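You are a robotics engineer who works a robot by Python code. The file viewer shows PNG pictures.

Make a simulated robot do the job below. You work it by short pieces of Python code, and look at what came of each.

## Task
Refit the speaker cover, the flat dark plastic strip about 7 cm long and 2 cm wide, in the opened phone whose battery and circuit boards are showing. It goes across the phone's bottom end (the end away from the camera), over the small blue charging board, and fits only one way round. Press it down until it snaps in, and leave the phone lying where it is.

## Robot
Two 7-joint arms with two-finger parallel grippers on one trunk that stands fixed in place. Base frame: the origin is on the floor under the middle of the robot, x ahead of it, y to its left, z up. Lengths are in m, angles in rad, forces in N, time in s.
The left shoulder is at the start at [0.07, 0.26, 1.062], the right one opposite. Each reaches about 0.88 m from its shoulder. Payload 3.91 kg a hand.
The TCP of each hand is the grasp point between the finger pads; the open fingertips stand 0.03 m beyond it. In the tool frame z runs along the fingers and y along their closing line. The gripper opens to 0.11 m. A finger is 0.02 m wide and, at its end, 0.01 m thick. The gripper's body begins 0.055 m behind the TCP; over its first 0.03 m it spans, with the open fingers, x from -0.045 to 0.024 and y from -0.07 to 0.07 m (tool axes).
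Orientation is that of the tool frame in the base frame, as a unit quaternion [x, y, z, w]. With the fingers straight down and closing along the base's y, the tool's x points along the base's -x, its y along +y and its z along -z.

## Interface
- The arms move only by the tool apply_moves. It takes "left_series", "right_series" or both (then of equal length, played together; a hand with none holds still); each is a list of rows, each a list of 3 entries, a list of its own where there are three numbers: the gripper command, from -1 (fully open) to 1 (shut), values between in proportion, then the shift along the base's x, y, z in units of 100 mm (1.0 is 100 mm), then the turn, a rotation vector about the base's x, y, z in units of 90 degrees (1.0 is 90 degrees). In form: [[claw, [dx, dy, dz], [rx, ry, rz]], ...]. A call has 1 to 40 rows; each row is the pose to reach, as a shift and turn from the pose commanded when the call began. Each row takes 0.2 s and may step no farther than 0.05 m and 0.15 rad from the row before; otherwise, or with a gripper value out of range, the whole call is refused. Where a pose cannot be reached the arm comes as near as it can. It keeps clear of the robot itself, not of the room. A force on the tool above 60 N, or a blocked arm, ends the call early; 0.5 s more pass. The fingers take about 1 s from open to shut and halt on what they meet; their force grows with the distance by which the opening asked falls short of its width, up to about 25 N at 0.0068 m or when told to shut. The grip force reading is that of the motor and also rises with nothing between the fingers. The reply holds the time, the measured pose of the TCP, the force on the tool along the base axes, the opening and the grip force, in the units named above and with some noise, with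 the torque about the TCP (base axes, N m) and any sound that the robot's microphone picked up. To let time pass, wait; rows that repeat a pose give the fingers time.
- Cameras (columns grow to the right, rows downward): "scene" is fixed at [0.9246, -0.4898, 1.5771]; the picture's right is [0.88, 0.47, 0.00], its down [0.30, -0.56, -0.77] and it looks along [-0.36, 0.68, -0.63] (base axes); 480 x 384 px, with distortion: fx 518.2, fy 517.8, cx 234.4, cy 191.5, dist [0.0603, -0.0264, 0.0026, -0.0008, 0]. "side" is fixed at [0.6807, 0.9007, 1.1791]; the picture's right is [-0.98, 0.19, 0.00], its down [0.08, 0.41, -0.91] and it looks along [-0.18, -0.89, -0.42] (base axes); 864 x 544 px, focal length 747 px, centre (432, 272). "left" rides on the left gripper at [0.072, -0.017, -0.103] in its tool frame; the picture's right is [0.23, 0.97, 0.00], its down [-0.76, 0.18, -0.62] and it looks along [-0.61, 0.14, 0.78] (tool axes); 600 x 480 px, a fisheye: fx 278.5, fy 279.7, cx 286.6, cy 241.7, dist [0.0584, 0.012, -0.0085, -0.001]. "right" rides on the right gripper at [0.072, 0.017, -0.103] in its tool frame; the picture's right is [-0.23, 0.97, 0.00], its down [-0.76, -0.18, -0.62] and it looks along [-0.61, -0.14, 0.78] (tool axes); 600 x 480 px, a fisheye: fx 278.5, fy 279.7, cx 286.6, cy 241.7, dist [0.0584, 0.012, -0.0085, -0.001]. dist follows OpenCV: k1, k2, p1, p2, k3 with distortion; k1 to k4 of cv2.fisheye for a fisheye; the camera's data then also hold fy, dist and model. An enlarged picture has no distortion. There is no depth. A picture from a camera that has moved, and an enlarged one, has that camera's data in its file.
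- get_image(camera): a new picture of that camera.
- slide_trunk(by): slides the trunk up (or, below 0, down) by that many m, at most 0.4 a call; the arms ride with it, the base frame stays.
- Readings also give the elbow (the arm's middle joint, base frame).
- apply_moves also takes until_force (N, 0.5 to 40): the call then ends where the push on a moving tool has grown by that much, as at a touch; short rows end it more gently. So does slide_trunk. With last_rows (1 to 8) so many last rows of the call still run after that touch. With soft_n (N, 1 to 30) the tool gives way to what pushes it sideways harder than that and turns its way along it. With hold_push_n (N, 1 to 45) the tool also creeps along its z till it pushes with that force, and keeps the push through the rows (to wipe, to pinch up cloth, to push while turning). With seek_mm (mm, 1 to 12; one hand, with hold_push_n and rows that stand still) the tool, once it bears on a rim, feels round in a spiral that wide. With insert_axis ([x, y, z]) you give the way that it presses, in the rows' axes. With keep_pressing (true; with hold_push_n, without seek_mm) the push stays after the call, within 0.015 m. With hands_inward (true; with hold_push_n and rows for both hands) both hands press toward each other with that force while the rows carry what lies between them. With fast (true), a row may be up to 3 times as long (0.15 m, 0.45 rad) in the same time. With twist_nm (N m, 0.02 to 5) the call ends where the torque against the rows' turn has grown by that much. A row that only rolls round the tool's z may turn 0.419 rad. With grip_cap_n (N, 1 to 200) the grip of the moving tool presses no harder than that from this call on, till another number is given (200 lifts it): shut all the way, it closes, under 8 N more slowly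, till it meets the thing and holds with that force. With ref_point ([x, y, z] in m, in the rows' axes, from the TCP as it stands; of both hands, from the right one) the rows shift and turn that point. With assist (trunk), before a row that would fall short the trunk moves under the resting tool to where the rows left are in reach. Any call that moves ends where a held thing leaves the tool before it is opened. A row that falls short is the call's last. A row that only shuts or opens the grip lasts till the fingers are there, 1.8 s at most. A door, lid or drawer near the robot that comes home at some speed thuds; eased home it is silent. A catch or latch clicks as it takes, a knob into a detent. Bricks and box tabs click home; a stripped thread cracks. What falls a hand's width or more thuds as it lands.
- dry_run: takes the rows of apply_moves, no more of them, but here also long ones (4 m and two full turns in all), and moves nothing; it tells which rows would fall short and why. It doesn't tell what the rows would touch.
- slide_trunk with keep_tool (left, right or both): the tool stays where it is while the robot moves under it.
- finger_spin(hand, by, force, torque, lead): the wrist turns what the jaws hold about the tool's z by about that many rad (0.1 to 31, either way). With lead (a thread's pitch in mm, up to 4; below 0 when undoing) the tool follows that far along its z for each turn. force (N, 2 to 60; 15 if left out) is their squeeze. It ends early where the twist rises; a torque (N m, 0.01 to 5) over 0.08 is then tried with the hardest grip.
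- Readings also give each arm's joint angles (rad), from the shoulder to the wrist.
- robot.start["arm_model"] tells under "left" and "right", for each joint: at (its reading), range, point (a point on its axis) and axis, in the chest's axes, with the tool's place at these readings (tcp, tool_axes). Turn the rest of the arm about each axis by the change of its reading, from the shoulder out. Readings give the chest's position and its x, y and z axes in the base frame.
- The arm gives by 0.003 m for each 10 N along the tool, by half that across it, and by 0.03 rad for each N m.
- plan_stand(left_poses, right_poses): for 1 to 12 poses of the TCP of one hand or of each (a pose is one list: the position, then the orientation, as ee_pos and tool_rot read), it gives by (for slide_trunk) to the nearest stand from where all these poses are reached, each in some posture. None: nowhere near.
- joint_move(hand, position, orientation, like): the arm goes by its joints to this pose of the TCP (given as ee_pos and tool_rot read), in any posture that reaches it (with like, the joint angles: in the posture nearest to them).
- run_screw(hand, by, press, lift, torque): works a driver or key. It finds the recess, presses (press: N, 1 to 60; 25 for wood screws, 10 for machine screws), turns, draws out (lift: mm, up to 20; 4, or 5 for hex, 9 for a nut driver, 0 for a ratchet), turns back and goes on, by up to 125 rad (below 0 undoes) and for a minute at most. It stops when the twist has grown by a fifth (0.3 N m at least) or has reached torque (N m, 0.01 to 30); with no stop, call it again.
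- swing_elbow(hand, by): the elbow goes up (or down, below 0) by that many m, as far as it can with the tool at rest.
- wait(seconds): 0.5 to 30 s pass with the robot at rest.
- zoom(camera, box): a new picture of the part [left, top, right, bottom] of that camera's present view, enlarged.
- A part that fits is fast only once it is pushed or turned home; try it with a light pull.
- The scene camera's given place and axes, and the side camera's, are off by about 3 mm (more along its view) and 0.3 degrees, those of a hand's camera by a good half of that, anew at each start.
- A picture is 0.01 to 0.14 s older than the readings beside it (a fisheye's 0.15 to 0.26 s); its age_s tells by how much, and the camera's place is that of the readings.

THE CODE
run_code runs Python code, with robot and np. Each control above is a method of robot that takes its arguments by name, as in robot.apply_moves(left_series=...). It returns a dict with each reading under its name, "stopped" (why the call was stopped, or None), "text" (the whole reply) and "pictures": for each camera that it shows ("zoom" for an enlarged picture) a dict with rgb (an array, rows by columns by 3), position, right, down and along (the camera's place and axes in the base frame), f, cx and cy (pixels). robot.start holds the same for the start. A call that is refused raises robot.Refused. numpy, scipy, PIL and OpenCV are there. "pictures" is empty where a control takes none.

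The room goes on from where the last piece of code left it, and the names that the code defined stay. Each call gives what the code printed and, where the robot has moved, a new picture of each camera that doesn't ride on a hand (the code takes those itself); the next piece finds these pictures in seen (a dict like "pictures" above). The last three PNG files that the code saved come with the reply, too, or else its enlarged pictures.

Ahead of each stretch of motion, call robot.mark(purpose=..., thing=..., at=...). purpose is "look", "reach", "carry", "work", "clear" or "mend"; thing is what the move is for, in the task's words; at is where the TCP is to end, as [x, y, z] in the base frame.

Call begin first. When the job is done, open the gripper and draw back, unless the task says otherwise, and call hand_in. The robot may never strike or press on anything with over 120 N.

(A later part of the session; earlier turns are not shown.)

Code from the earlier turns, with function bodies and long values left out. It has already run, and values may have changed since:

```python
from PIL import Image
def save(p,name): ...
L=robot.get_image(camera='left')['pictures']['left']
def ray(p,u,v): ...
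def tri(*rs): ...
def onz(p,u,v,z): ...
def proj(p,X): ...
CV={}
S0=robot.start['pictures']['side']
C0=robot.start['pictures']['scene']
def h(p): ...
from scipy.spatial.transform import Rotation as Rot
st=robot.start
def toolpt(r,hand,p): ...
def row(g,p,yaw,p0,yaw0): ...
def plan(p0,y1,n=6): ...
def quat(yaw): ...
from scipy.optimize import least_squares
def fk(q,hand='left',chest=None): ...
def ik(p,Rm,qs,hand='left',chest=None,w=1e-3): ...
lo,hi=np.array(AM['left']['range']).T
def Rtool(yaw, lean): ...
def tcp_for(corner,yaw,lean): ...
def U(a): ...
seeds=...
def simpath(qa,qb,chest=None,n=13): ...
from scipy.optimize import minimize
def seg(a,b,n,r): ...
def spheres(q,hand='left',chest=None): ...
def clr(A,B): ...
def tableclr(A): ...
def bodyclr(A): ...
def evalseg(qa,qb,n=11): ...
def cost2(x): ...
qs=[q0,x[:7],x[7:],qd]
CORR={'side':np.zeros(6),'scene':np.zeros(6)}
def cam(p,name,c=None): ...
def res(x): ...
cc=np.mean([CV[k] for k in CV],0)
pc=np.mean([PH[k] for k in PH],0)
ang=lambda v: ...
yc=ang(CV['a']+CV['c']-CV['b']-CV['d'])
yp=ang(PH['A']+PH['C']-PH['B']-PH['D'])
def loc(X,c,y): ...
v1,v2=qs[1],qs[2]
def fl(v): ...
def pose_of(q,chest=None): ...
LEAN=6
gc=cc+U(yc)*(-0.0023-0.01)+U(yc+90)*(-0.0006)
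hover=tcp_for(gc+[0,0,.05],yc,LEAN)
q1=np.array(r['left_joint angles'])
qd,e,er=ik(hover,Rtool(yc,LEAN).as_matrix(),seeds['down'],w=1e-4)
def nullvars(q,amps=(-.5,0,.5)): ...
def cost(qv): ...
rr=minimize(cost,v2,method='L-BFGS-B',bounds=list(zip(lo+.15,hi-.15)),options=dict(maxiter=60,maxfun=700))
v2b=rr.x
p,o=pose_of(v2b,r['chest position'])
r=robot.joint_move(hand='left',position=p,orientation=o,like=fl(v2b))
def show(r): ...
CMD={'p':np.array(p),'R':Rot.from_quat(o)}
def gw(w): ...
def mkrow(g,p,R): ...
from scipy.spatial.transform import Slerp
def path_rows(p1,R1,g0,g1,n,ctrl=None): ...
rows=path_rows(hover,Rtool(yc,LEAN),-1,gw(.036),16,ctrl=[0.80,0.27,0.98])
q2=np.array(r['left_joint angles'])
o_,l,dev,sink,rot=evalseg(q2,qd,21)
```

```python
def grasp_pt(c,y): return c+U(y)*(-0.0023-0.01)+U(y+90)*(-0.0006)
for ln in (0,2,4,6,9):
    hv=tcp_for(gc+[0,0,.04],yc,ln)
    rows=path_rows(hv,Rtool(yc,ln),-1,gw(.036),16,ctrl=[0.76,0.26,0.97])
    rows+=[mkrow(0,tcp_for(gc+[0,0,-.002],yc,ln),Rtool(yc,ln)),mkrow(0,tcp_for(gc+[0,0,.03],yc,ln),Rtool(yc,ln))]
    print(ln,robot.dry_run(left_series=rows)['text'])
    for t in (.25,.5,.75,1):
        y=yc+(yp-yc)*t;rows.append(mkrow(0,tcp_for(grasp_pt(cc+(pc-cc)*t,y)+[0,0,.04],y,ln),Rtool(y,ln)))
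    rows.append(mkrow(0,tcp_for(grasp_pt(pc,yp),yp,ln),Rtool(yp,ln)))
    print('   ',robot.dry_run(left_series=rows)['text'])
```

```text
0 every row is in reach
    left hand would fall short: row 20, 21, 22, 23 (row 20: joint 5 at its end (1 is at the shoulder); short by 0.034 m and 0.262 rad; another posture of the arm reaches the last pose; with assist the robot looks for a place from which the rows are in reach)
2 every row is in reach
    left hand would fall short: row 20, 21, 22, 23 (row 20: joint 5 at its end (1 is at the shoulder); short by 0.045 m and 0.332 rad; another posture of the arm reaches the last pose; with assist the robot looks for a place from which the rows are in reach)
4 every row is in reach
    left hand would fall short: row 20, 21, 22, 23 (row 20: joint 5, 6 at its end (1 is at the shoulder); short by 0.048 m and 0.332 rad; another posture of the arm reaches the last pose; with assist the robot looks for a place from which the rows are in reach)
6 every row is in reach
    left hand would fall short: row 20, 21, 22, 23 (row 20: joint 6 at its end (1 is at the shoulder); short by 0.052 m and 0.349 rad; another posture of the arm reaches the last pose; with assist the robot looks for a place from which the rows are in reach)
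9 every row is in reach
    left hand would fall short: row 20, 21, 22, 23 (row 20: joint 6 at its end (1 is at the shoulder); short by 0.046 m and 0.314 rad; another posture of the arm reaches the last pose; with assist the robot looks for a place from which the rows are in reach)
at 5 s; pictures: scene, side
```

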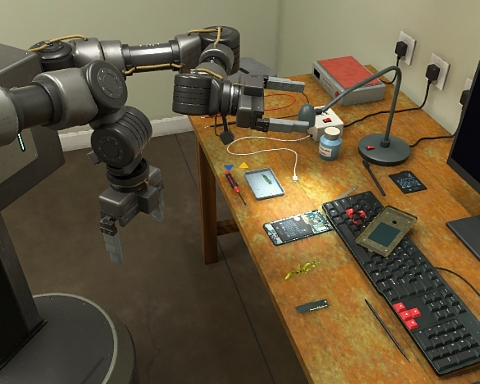

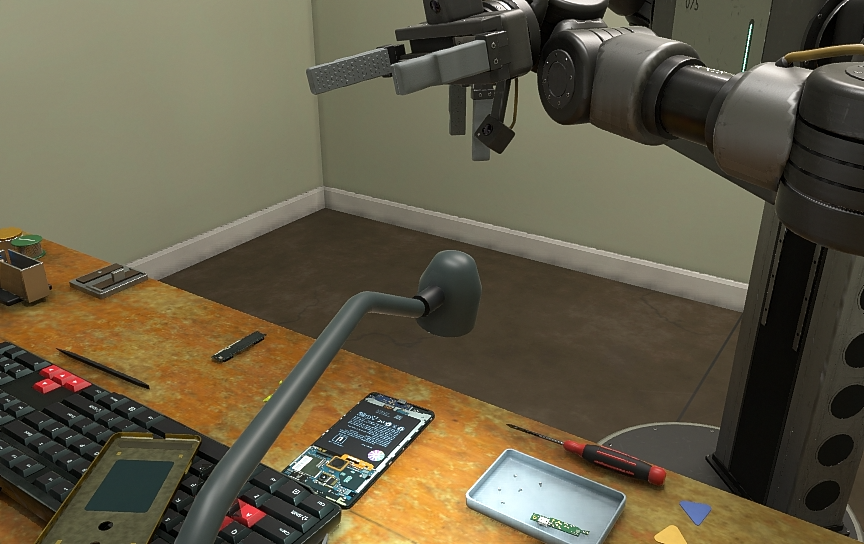

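```python
LEAN=3
hv=tcp_for(gc+[0,0,.016],yc,LEAN);Rg=Rtool(yc,LEAN)
rows=path_rows(hv,Rg,-1,gw(.034),17,ctrl=[0.755,0.21,0.96])
d=robot.dry_run(left_series=rows);print(d['text'])
def go(rows,**kw):
    global r
    r=robot.apply_moves(left_series=rows,**kw);show(r)
    if r['stopped'] is None:
        CMD['p']=CMD['p']+np.array(rows[-1][1])/10;CMD['R']=Rot.from_rotvec(np.array(rows[-1][2])*np.pi/2)*CMD['R']
    else:
        CMD['p']=np.array(r['left_ee_pos']);CMD['R']=Rot.from_quat(r['left_tool_rot'])
    print('cmd',CMD['p'],'err mm',(np.array(r['left_ee_pos'])-CMD['p'])*1000,'deg',np.degrees((Rot.from_quat(r['left_tool_rot'])*CMD['R'].inv()).as_rotvec()))
    return r
def zoomat(name,X,w,fn=None,up=2,asp=None):
    base={'side':cam(S0,'side'),'scene':cam(C0,'scene')}.get(name) or robot.get_image(camera=name)['pictures'][name]
    u,v=proj(base,X);H,W=base['rgb'].shape[:2];hh=w*(asp or H/W)
    z=robot.zoom(camera=name,box=[int(round(a)) for a in(u-w/2,v-hh/2,u+w/2,v+hh/2)])['pictures']['zoom']
    if name in CORR:z=cam(z,name)
    if fn: im=Image.fromarray(z['rgb']);im.resize((int(im.width*up),int(im.height*up)),Image.LANCZOS).save(fn)
    return z
if 'every row' in d['text']:
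    robot.mark(purpose='reach',thing='speaker cover',at=fl(hv))
    go(rows);r_h=r
    a1=zoomat('side',cc+[0,0,.008],90,'z1.png',1);a2=zoomat('scene',cc+[0,0,.008],50,'z2.png');a3=zoomat('left',cc+[0,0,.005],150,'z3.png')
```

```text
every row is in reach
None | time_s: 9.6 | left_ee_pos: [0.7484, 0.1516, 0.7997] | left_tool_rot: [-0.385, 0.923, 0.012, 0.026] | left_wrist_force: [-0.1, 0.0, -0.3] | left_moment: [-0.03, 0.0, -0.03] | left_width: 0.034 | left_finger_force: 0.0 | left_joint angles: [1.34, -0.204, -0.103, 0.264, 0.407, -1.583, 0.607] | left_elbow: [0.4373, 0.1813, 1.0099] | left joints allow a turn about the tool's z of: [4.363, -2.443] | chest position: [-0.0001, 0.0007, 1.0625]
cmd [0.7463 0.1539 0.8   ] err mm [ 2.0518 -2.339  -0.2648] deg [ 0.2832 -0.1094  0.2019]
at 10 s; pictures: scene, side, z1.png, z2.png, z3.png
```

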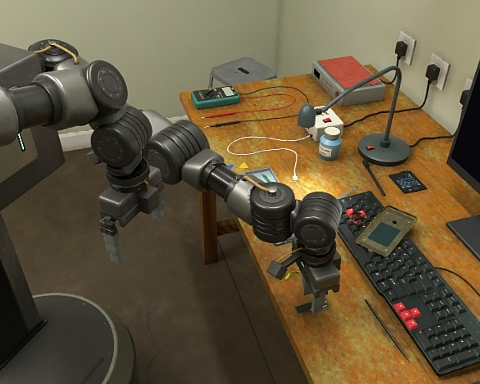

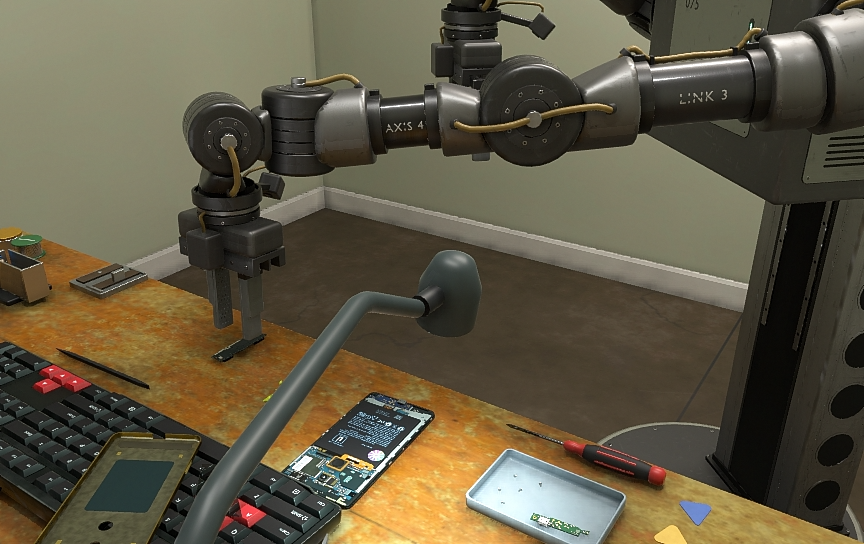

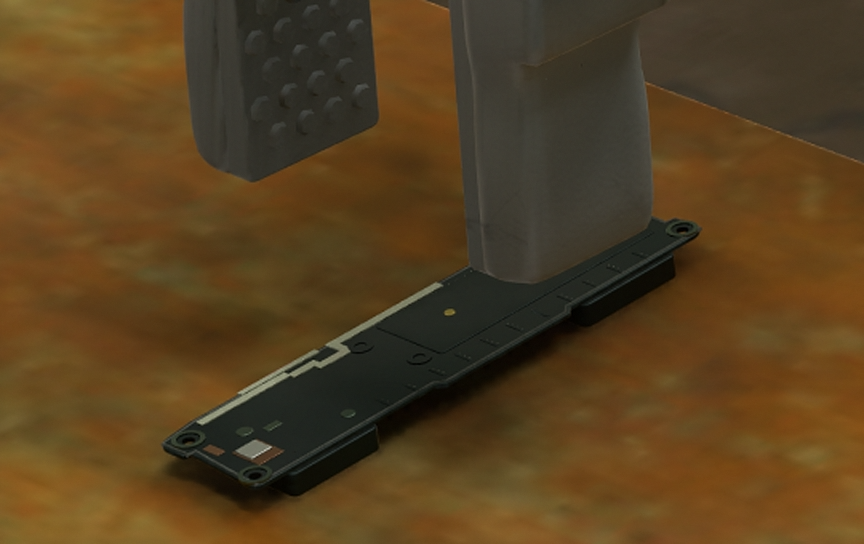

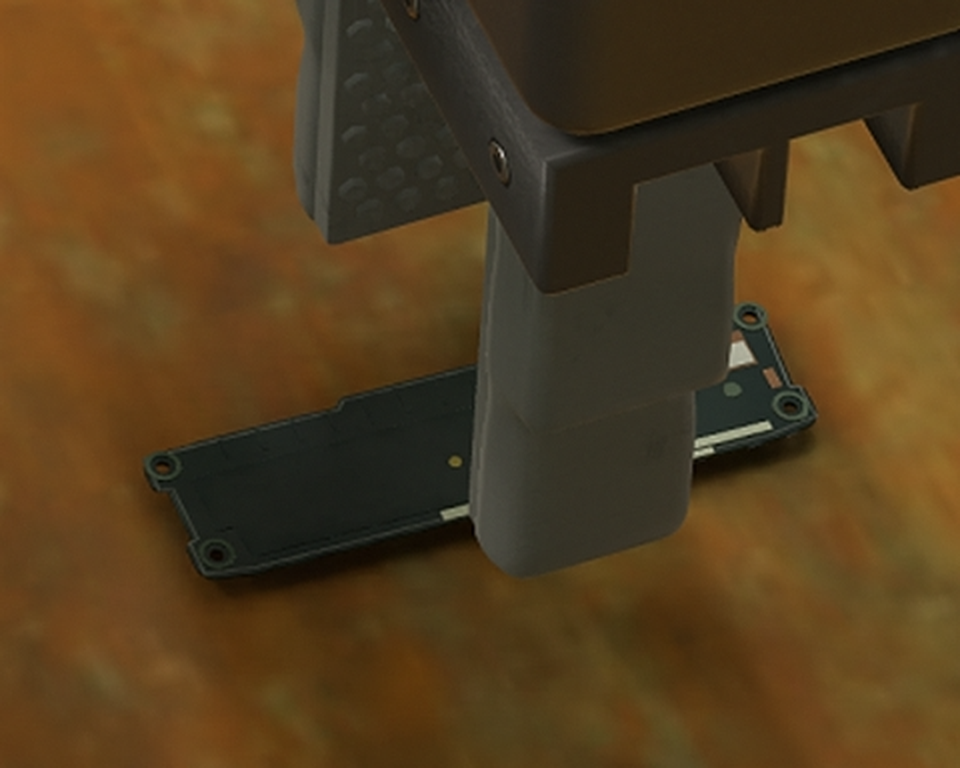

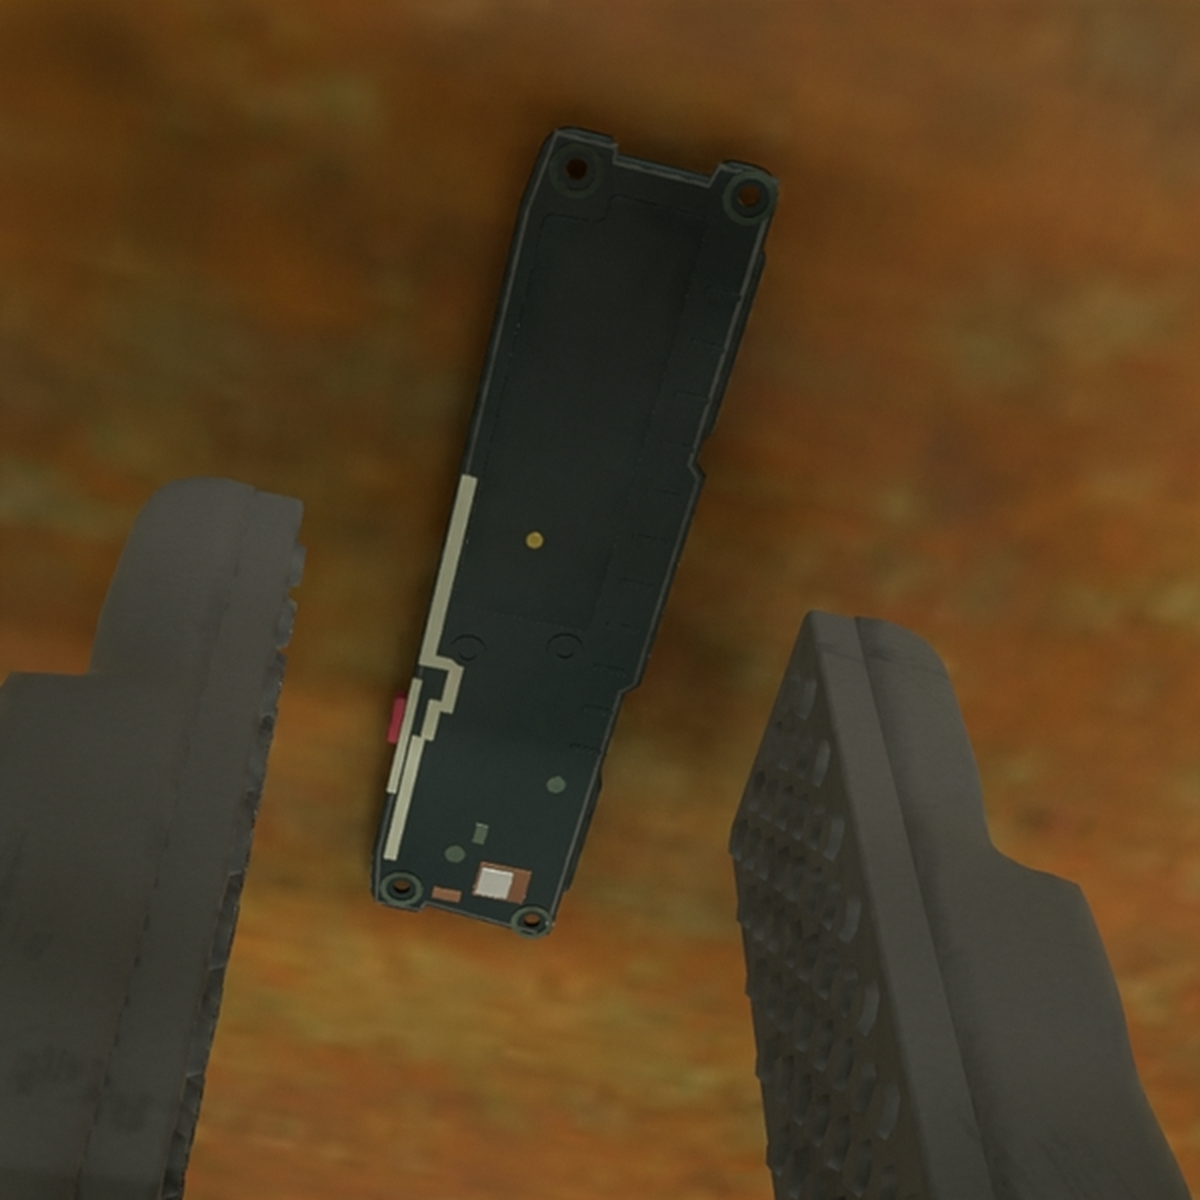

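```python
g=robot.get_image(camera='left');print(g.keys(),g['text']);print({k:v for k,v in g['pictures']['left'].items() if k!='rgb'});print({k:v for k,v in a3.items() if k!='rgb'})
Rl=Rot.from_quat(st['left_tool_rot'])
camT=Rl.inv().apply(L['position']-np.array(st['left_ee_pos']));camR=Rl.inv().as_matrix()@np.c_[L['right'],L['down'],L['along']];print(camT,camR)
Rh=Rot.from_quat(r['left_tool_rot']);print(Rh.inv().apply(a3['position']-np.array(r['left_ee_pos'])),Rh.inv().as_matrix()@np.c_[a3['right'],a3['down'],a3['along']])
for sx in (-1,1):
  for sy in(-1,1):
    X=toolpt(r,'left',[sx*.01,sy*.017,.03]);print(sx,sy,X,'side',proj(a1,X).round(0),'scene',(proj(a2,X)*2+.5).round(0),'hand',(proj(a3,X)*2+.5).round(0))
for k in 'abcd':print(k,proj(a1,CV[k]).round(0),(proj(a2,CV[k])*2+.5).round(0),(proj(a3,CV[k])*2+.5).round(0))
```

```text
dict_keys(['stopped', 'text', 'taken', 'pictures']) taken
{'position': array([0.7059, 0.0838, 0.8976]), 'right': array([-0.8512,  0.5248, -0.0106]), 'down': array([0.3861, 0.6395, 0.6649]), 'along': array([ 0.3557,  0.5618, -0.7469]), 'f': 278.5, 'cx': 286.6, 'cy': 241.7, 'fy': 279.7, 'dist': array([ 0.0584,  0.012 , -0.0085, -0.001 ]), 'model': 'fisheye', 'age_s': 0.188}
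{'position': array([0.7059, 0.0838, 0.8976]), 'right': array([-0.8512,  0.5248, -0.0106]), 'down': array([0.3861, 0.6395, 0.6649]), 'along': array([ 0.3557,  0.5618, -0.7469]), 'f': 1043.5, 'cx': 273.0, 'cy': 503.3, 'age_s': 0.188}
[ 0.0719 -0.0155 -0.1011] [[ 0.2252 -0.761  -0.6083]
 [ 0.9743  0.1779  0.1382]
 [ 0.003  -0.6239  0.7816]]
[ 0.0724 -0.0173 -0.1022] [[ 0.2263 -0.7629 -0.6057]
 [ 0.9741  0.177   0.1409]
 [-0.0003 -0.6219  0.7831]]
-1 -1 [0.7687 0.148  0.7703] side [247. 184.] scene [649. 467.] hand [296. 744.]
-1 1 [0.7445 0.1719 0.7704] side [456. 266.] scene [512. 214.] hand [741. 831.]
1 -1 [0.7546 0.1338 0.7691] side [379. 122.] scene [466. 522.] hand [342. 496.]
1 1 [0.7305 0.1577 0.7692] side [586. 202.] scene [332. 266.] hand [821. 599.]
a [187. 439.] [790. 406.] [438. 891.]
b [604. 205.] [216. 554.] [621. 177.]
c [255. 474.] [749. 317.] [568. 923.]
d [682. 229.] [162. 465.] [794. 204.]
at 10 s; pictures: none, as the robot has not moved
```

```python
b1=zoomat('side',cc+[0,0,.008],90,'z1.png',1);b2=zoomat('scene',cc+[0,0,.008],50,'z2.png');b3=zoomat('left',cc+[0,0,.005],150,'z3.png')
print({k:v for k,v in b3.items() if k!='rgb'})
d=robot.dry_run(left_series=[[0,[0,0,0],[0,0,0]]]);print({k:v for k,v in d.items() if k!='pictures'})
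```

```text
{'position': array([0.7059, 0.0838, 0.8976]), 'right': array([-0.8512,  0.5248, -0.0106]), 'down': array([0.3861, 0.6395, 0.6649]), 'along': array([ 0.3557,  0.5618, -0.7469]), 'f': 1043.5, 'cx': 273.0, 'cy': 503.3, 'age_s': 0.188}
{'stopped': None, 'text': 'every row is in reach', 'every row is in reach': ''}
at 10 s; pictures: scene, side, z1.png, z2.png, z3.png
```

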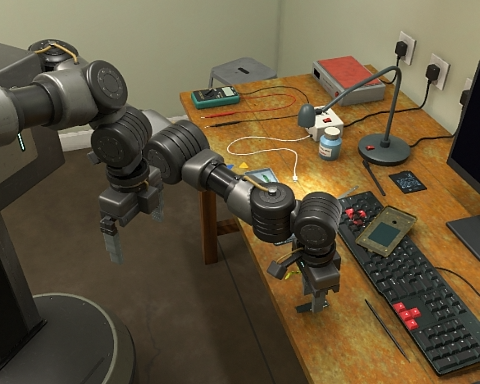

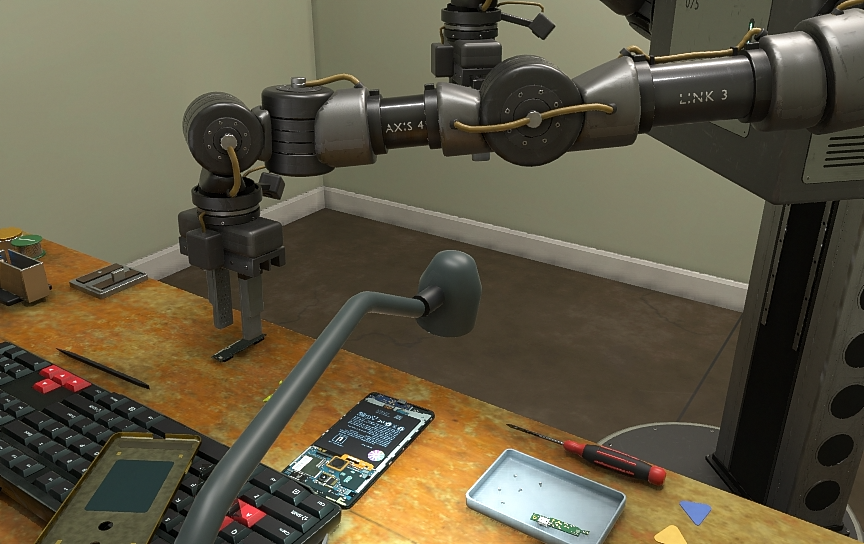

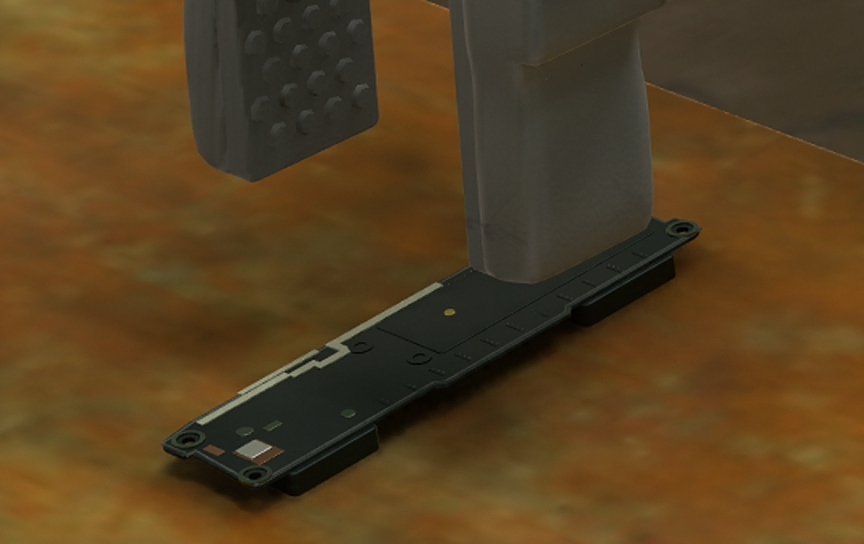

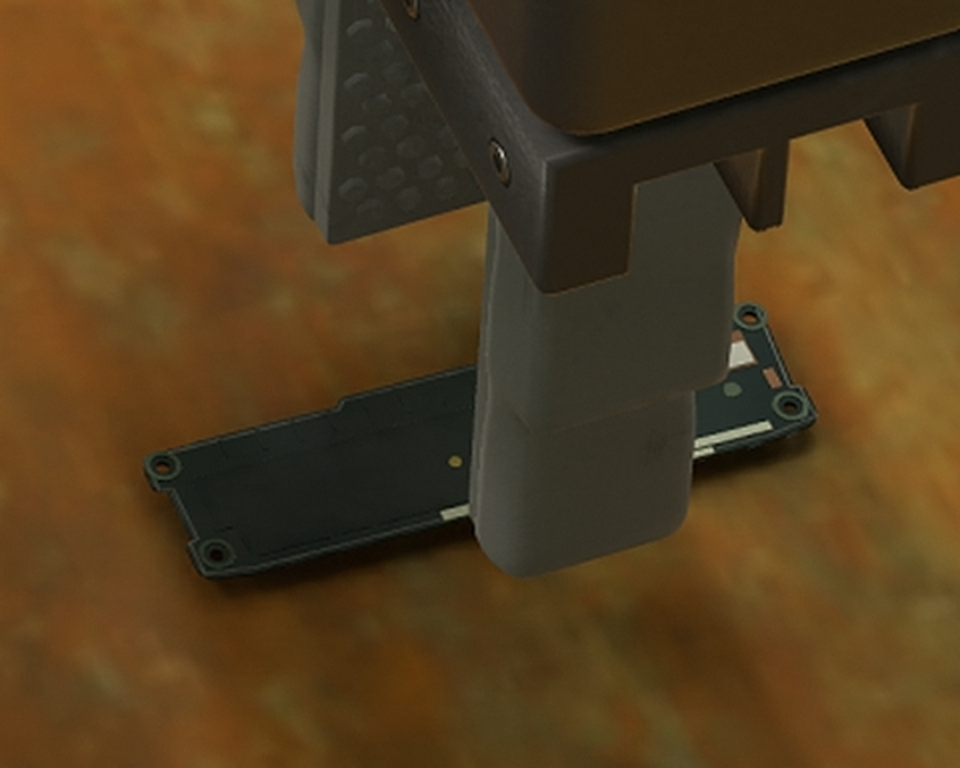

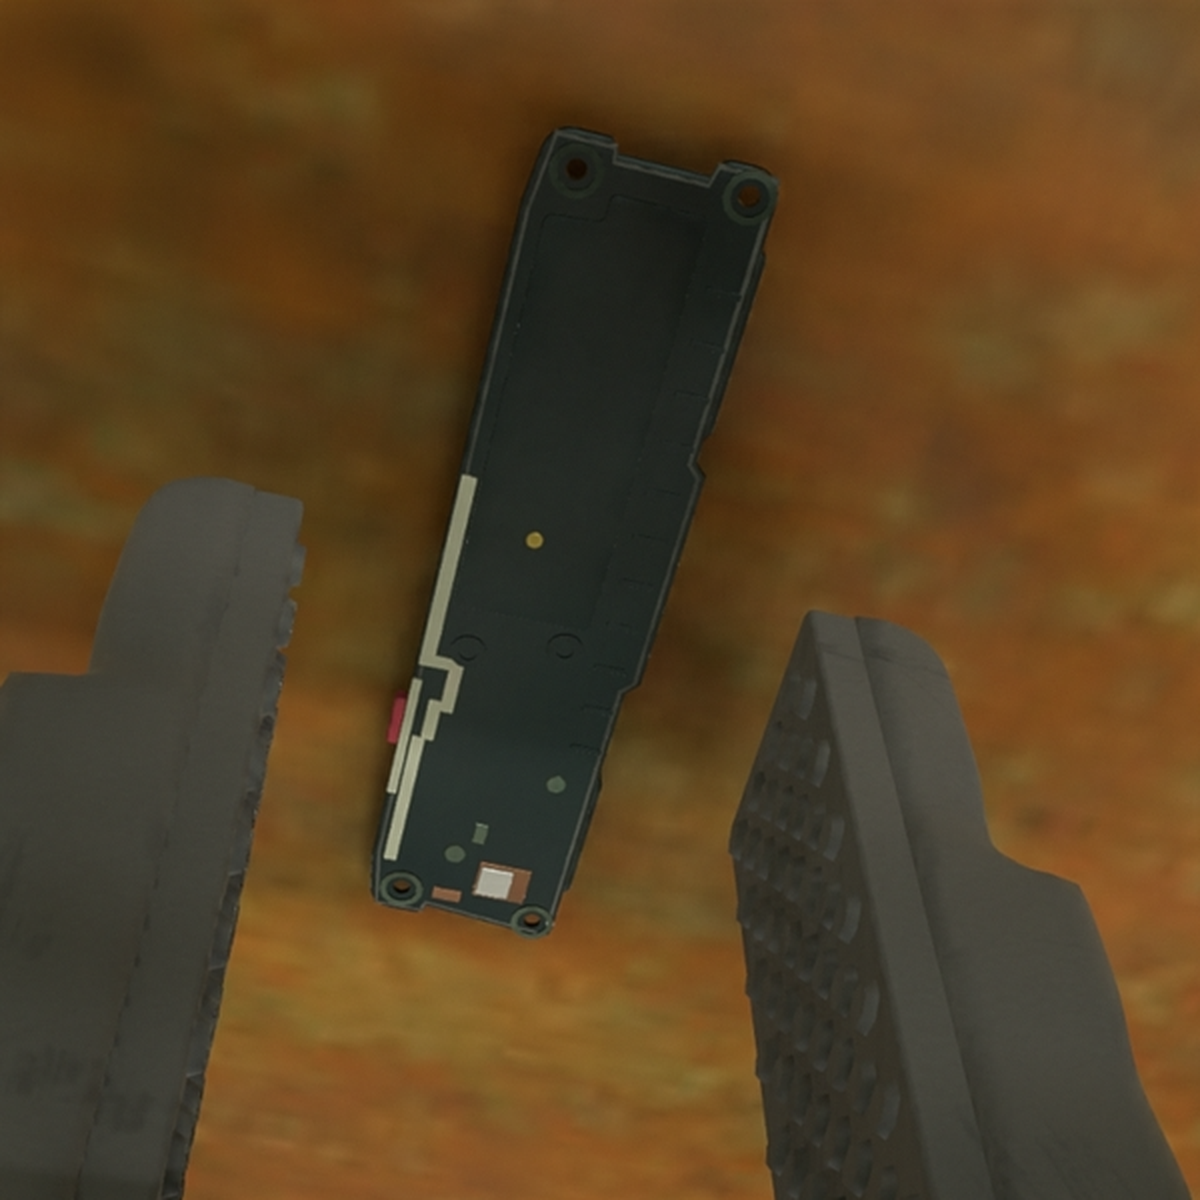

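```python
hobs={'a':(401,887),'b':(576,168),'c':(531,920),'d':(749,195)}
fobs=[((1,-1),a1,(379.5,123.5)),((1,-1),'h',(303,498)),((1,1),a2,h((329,245))),((1,1),'h',(809,610)),((-1,1),a1,(470,269)),((-1,1),'h',(728,839)),((-1,-1),a1,(253,183))]
def res(x):
    c=cam(a3,None,x[:6]);rr=[]
    for k in 'abcd': o,d=ray(c,*h(hobs[k]));rr+=list(np.cross(CV[k]-o,d)/.00012)
    for (sx,sy),p,uv in fobs:
        X=np.array(r['left_ee_pos'])+x[6:9]+(Rot.from_rotvec(x[9:12])*Rh).apply([sx*x[12],sy*x[13],.03])
        o,d=ray(c,*h(uv)) if isinstance(p,str) else ray(p,*uv);rr+=list(np.cross(X-o,d)/.00015)
    return np.r_[rr,x[:3]/.003,x[3:6]/.005,x[6:9]/.002,x[9:12]/.003,(x[12]-.01)/.0005,(x[13]-.0175)/.001]
s=least_squares(res,np.r_[np.zeros(12),.01,.017],x_scale=1e-3);xs=s.x;print(xs*1000,s.fun.round(1))
Rt=Rot.from_rotvec(xs[9:12])*Rh;pt=np.array(r['left_ee_pos'])+xs[6:9]
for sx in(1,-1):
  for sy in(-1,1):print(sx,sy,loc(pt+Rt.apply([sx*xs[12],sy*xs[13],.03]),cc,yc))
hc=cam(a3,None,xs[:6]);HT=Rt.inv().apply(hc['position']-pt);HR=Rt.inv().as_matrix()@np.c_[hc['right'],hc['down'],hc['along']];print(HT)
for n,uv in dict(tab1=(637,685),tab2=(706,474),in2=(697,457),in1=(625,693),out1=(460,470),out2=(412,670),out3=(515,230),red=(392,697),a=hobs['a'],b=hobs['b'],c=hobs['c'],d=hobs['d'],blk=(765,257),blk2=(714,432),gold=(535,540)).items():print(n,loc(onz(hc,*h(uv),cc[2]),cc,yc))
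```

```text
[-2.3577  2.541  -0.6331 -1.6301 -1.7003  2.0073 -0.9172  1.2922  0.3474
  1.3447  0.6636 -1.7192  9.738  17.7691] [ 0.1  0.5  0.4  0.5  0.1  0.1 -0.2 -0.1 -0.1 -0.3 -0.3 -0.1  0.1 -0.2
  0.4 -0.9  0.2 -0.3  0.3 -0.4 -0.4  0.1  0.4  0.2  0.   0.1 -0.2  0.7
 -0.8 -0.4  0.1  0.6 -1.  -0.8  0.8 -0.2 -0.3 -0.3  0.4 -0.5  0.6  0.2
  0.4  0.2 -0.6 -0.5  0.3]
1 -1 [-11.7838 -19.8178  15.9904]
1 1 [-11.8482  15.7202  16.1165]
-1 -1 [  7.6598 -19.7865  17.1135]
-1 1 [ 7.5954 15.7514 17.2396]
[ 0.0725 -0.0154 -0.1013]
tab1 [6.914  8.7383 0.    ]
tab2 [-12.2874   8.9329   0.    ]
in2 [-13.4546   7.8953   0.    ]
in1 [7.8845 7.9917 0.    ]
out1 [-8.2229 -9.0432  0.    ]
out2 [ 9.8769 -9.2141  0.    ]
out3 [-26.8261  -9.0418   0.    ]
red [ 12.7941 -10.3084   0.    ]
a [31.9855 -5.9317  0.    ]
b [-31.9222  -5.9594   0.    ]
c [32.8676  5.9713  0.    ]
d [-32.9435   5.9545   0.    ]
blk [-29.0956   8.2971   0.    ]
blk2 [-15.6763   8.5575   0.    ]
gold [-3.8623 -2.2523  0.    ]
at 10 s; pictures: none, as the robot has not moved
```

```python
def line_rows(dp,g0,g1,n,dR=None):
    return path_rows(CMD['p']+np.array(dp),CMD['R'] if dR is None else dR*CMD['R'],g0,g1,n)
dp=U(yc+90)*.0017+U(yc)*(-.0003)+[0,0,-.0181]
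robot.mark(purpose='reach',thing='speaker cover',at=fl(np.array(r['left_ee_pos'])+dp))
go(line_rows(dp,gw(.034),gw(.027),5))
b1=zoomat('side',cc+[0,0,.003],80,'z1.png',1);b2=zoomat('scene',cc+[0,0,.003],44,'z2.png');b3=zoomat('left',cc,160,'z3.png')
```

```text
None | time_s: 11.1 | left_ee_pos: [0.7454, 0.1537, 0.7823] | left_tool_rot: [-0.385, 0.923, 0.012, 0.026] | left_wrist_force: [-0.2, 0.4, -0.1] | left_moment: [-0.03, -0.01, 0.0] | left_width: 0.0281 | left_finger_force: 0.0 | left_joint angles: [1.292, -0.199, -0.112, 0.311, 0.401, -1.583, 0.611] | left_elbow: [0.4371, 0.1831, 0.9898] | left joints allow a turn about the tool's z of: [4.363, -2.443] | chest position: [-0.0001, 0.0006, 1.0624]
cmd [0.7449 0.1549 0.7819] err mm [ 0.4675 -1.2269  0.4352] deg [ 0.2832 -0.1094  0.2019]
at 11 s; pictures: scene, side, z1.png, z2.png, z3.png
```

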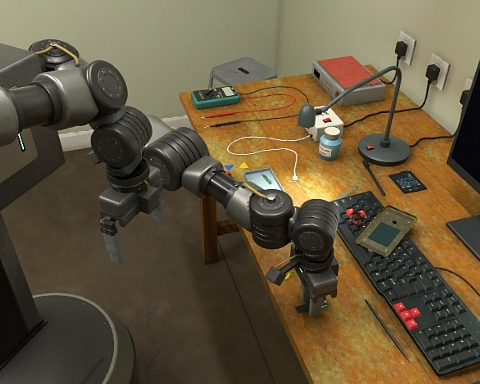

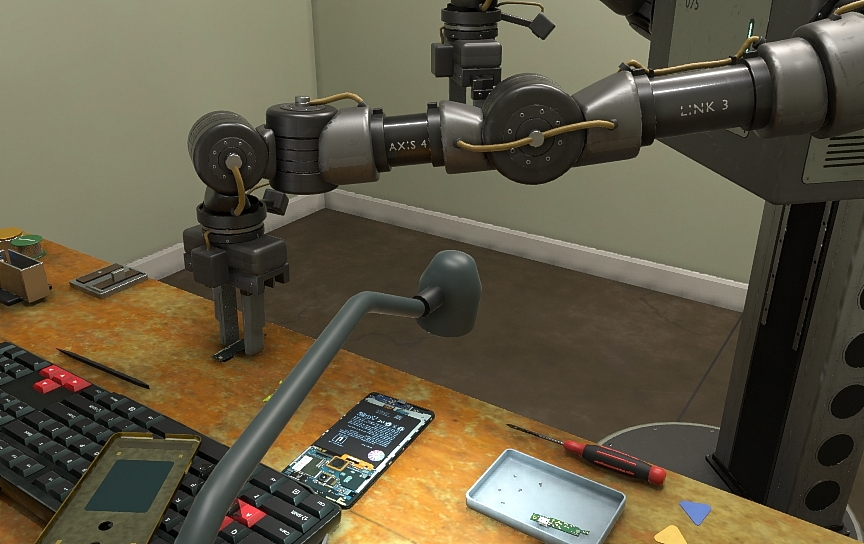

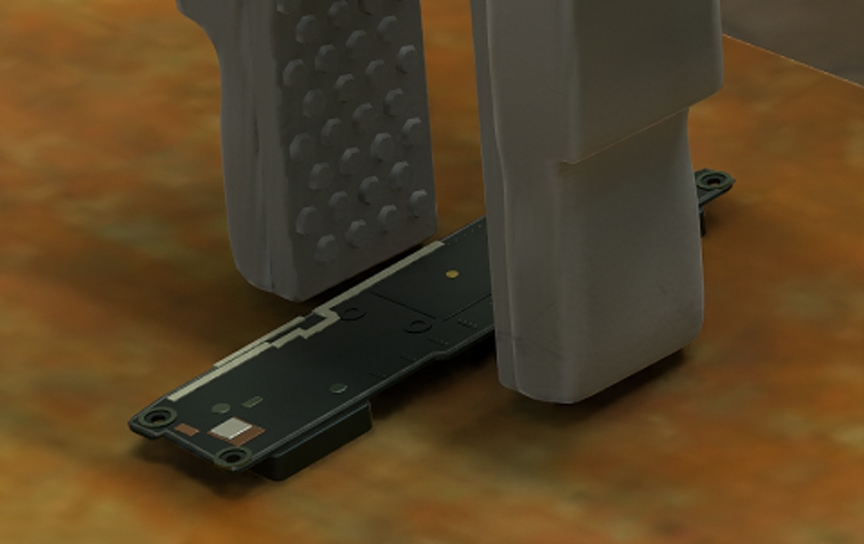

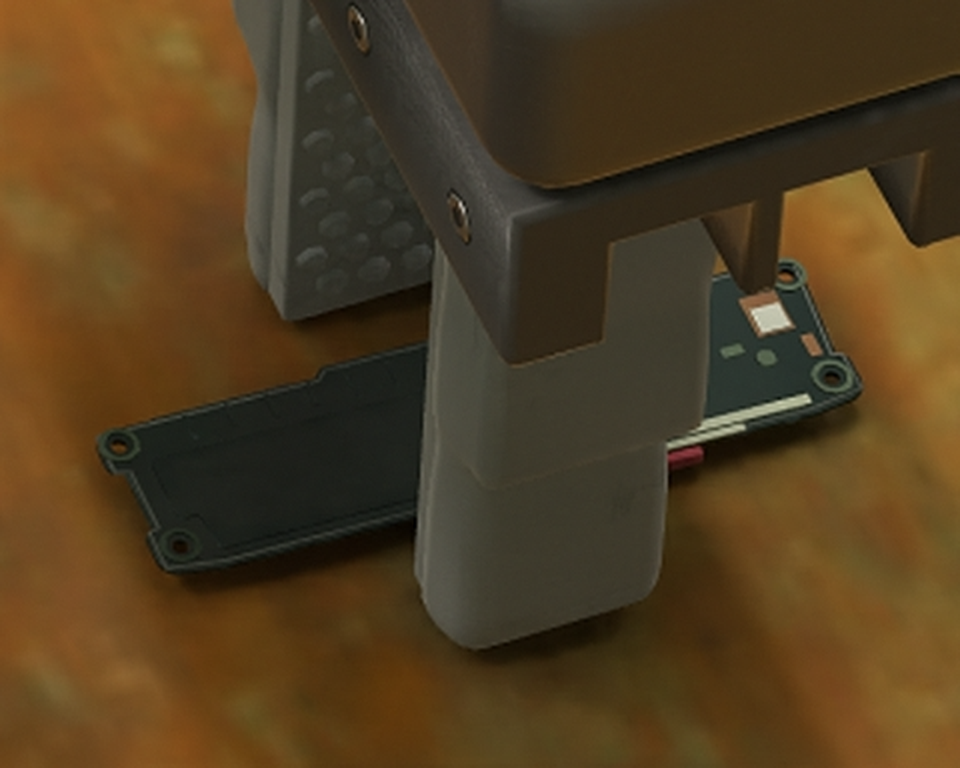

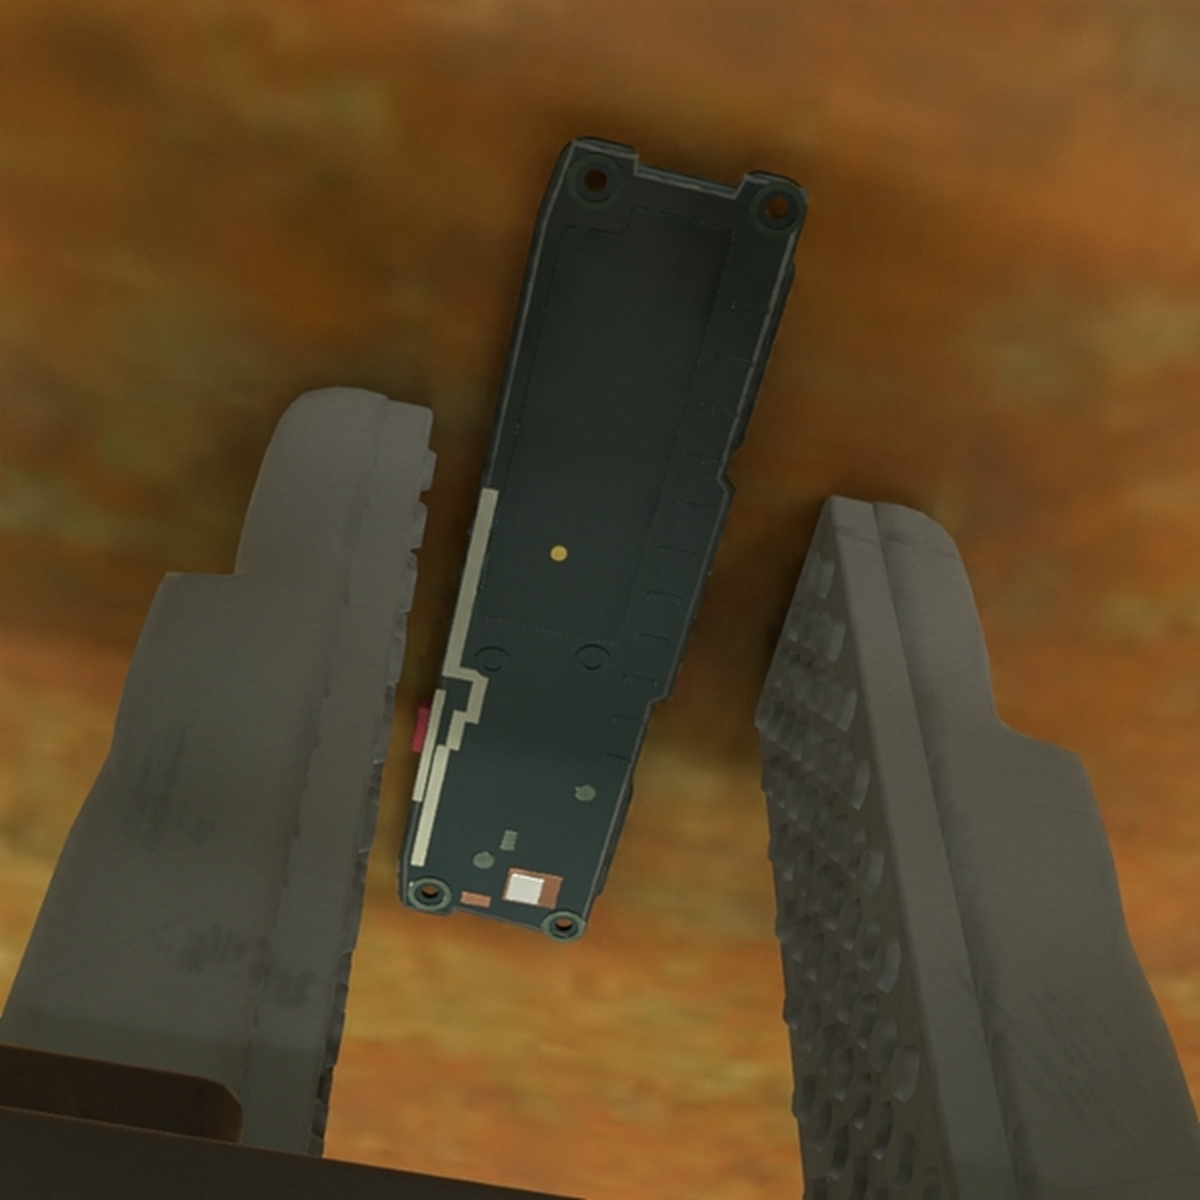

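```python
def fitgrip(hp,hobs,fobs,hw):
    Rh=Rot.from_quat(r['left_tool_rot'])
    def res(x):
        c=cam(hp,None,x[:6]);rr=[]
        for k in hobs: o,d=ray(c,*h(hobs[k]));rr+=list(np.cross(CV[k]-o,d)/.00012)
        for (sx,sy),p,uv in fobs:
            X=np.array(r['left_ee_pos'])+x[6:9]+(Rot.from_rotvec(x[9:12])*Rh).apply([sx*x[12],sy*x[13],.03])
            o,d=ray(c,*h(uv)) if isinstance(p,str) else ray(p,*uv);rr+=list(np.cross(X-o,d)/.00015)
        return np.r_[rr,x[:3]/.003,x[3:6]/.005,x[6:9]/.002,x[9:12]/.003,(x[12]-.01)/.0005,(x[13]-hw)/.001]
    s=least_squares(res,np.r_[np.zeros(12),.01,hw],x_scale=1e-3);xs=s.x;print(xs*1000,np.abs(s.fun).max())
    Rt=Rot.from_rotvec(xs[9:12])*Rh;pt=np.array(r['left_ee_pos'])+xs[6:9]
    for sx in(1,-1):
        for sy in(-1,1):print(sx,sy,loc(pt+Rt.apply([sx*xs[12],sy*xs[13],.03]),cc,yc))
    hc=cam(hp,None,xs[:6]);print('cam in tool',Rt.inv().apply(hc['position']-pt))
    return hc,pt,Rt
hobs2={'a':(429,891),'b':(595,180),'c':(563,923),'d':(776,207)}
hc2,pt2,Rt2=fitgrip(b3,hobs2,[((1,-1),b1,(438,236)),((1,-1),'h',(433,407)),((1,1),b2,h((285,322))),((1,1),'h',(831,494)),((-1,1),b1,(499,385)),((-1,1),'h',(754,718)),((-1,-1),b1,(298,303))],.0146)
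```

```text
[-1.5567  2.0672  0.0352 -0.7581 -4.7944  1.6396 -0.5715  1.6032 -0.743
  3.9167 -0.1302 -0.1353  9.8764 14.6943] 2.4281774075437617
1 -1 [-11.9983 -13.1357  -2.5345]
1 1 [-12.0983  16.2524  -2.3936]
-1 -1 [  7.7188 -13.0743  -1.3484]
-1 1 [ 7.6188 16.3138 -1.2075]
cam in tool [ 0.0726 -0.0152 -0.1012]
at 11 s; pictures: none, as the robot has not moved
```

```python
dp=U(yc+90)*(-.0016)
robot.mark(purpose='reach',thing='speaker cover',at=fl(np.array(r['left_ee_pos'])+dp))
go([[1,fl(dp*10),[0,0,0]]]*5,grip_cap_n=7)
b1=zoomat('side',cc+[0,0,.003],80,'z1.png',1);b2=zoomat('scene',cc+[0,0,.003],44,'z2.png');b3=zoomat('left',cc,160,'z3.png')
```

```text
None | time_s: 12.6 | left_ee_pos: [0.7479, 0.1521, 0.7811] | left_tool_rot: [-0.384, 0.923, 0.009, 0.024] | left_wrist_force: [0.1, 0.5, -0.9] | left_mean force: [-0.02, -0.06, -0.1] | left_moment: [0.02, -0.01, 0.02] | left_width: 0.0178 | left_finger_force: 7.6 | left_joint angles: [1.299, -0.199, -0.099, 0.298, 0.386, -1.571, 0.621] | left_elbow: [0.4381, 0.184, 0.9913] | left joints allow a turn about the tool's z of: [4.363, -2.443] | chest position: [-0.0001, 0.0007, 1.0624]
cmd [0.7461 0.1538 0.7819] err mm [ 1.8344 -1.6972 -0.7648] deg [-0.1191 -0.0284  0.0902]
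at 13 s; pictures: scene, side, z1.png, z2.png, z3.png
```

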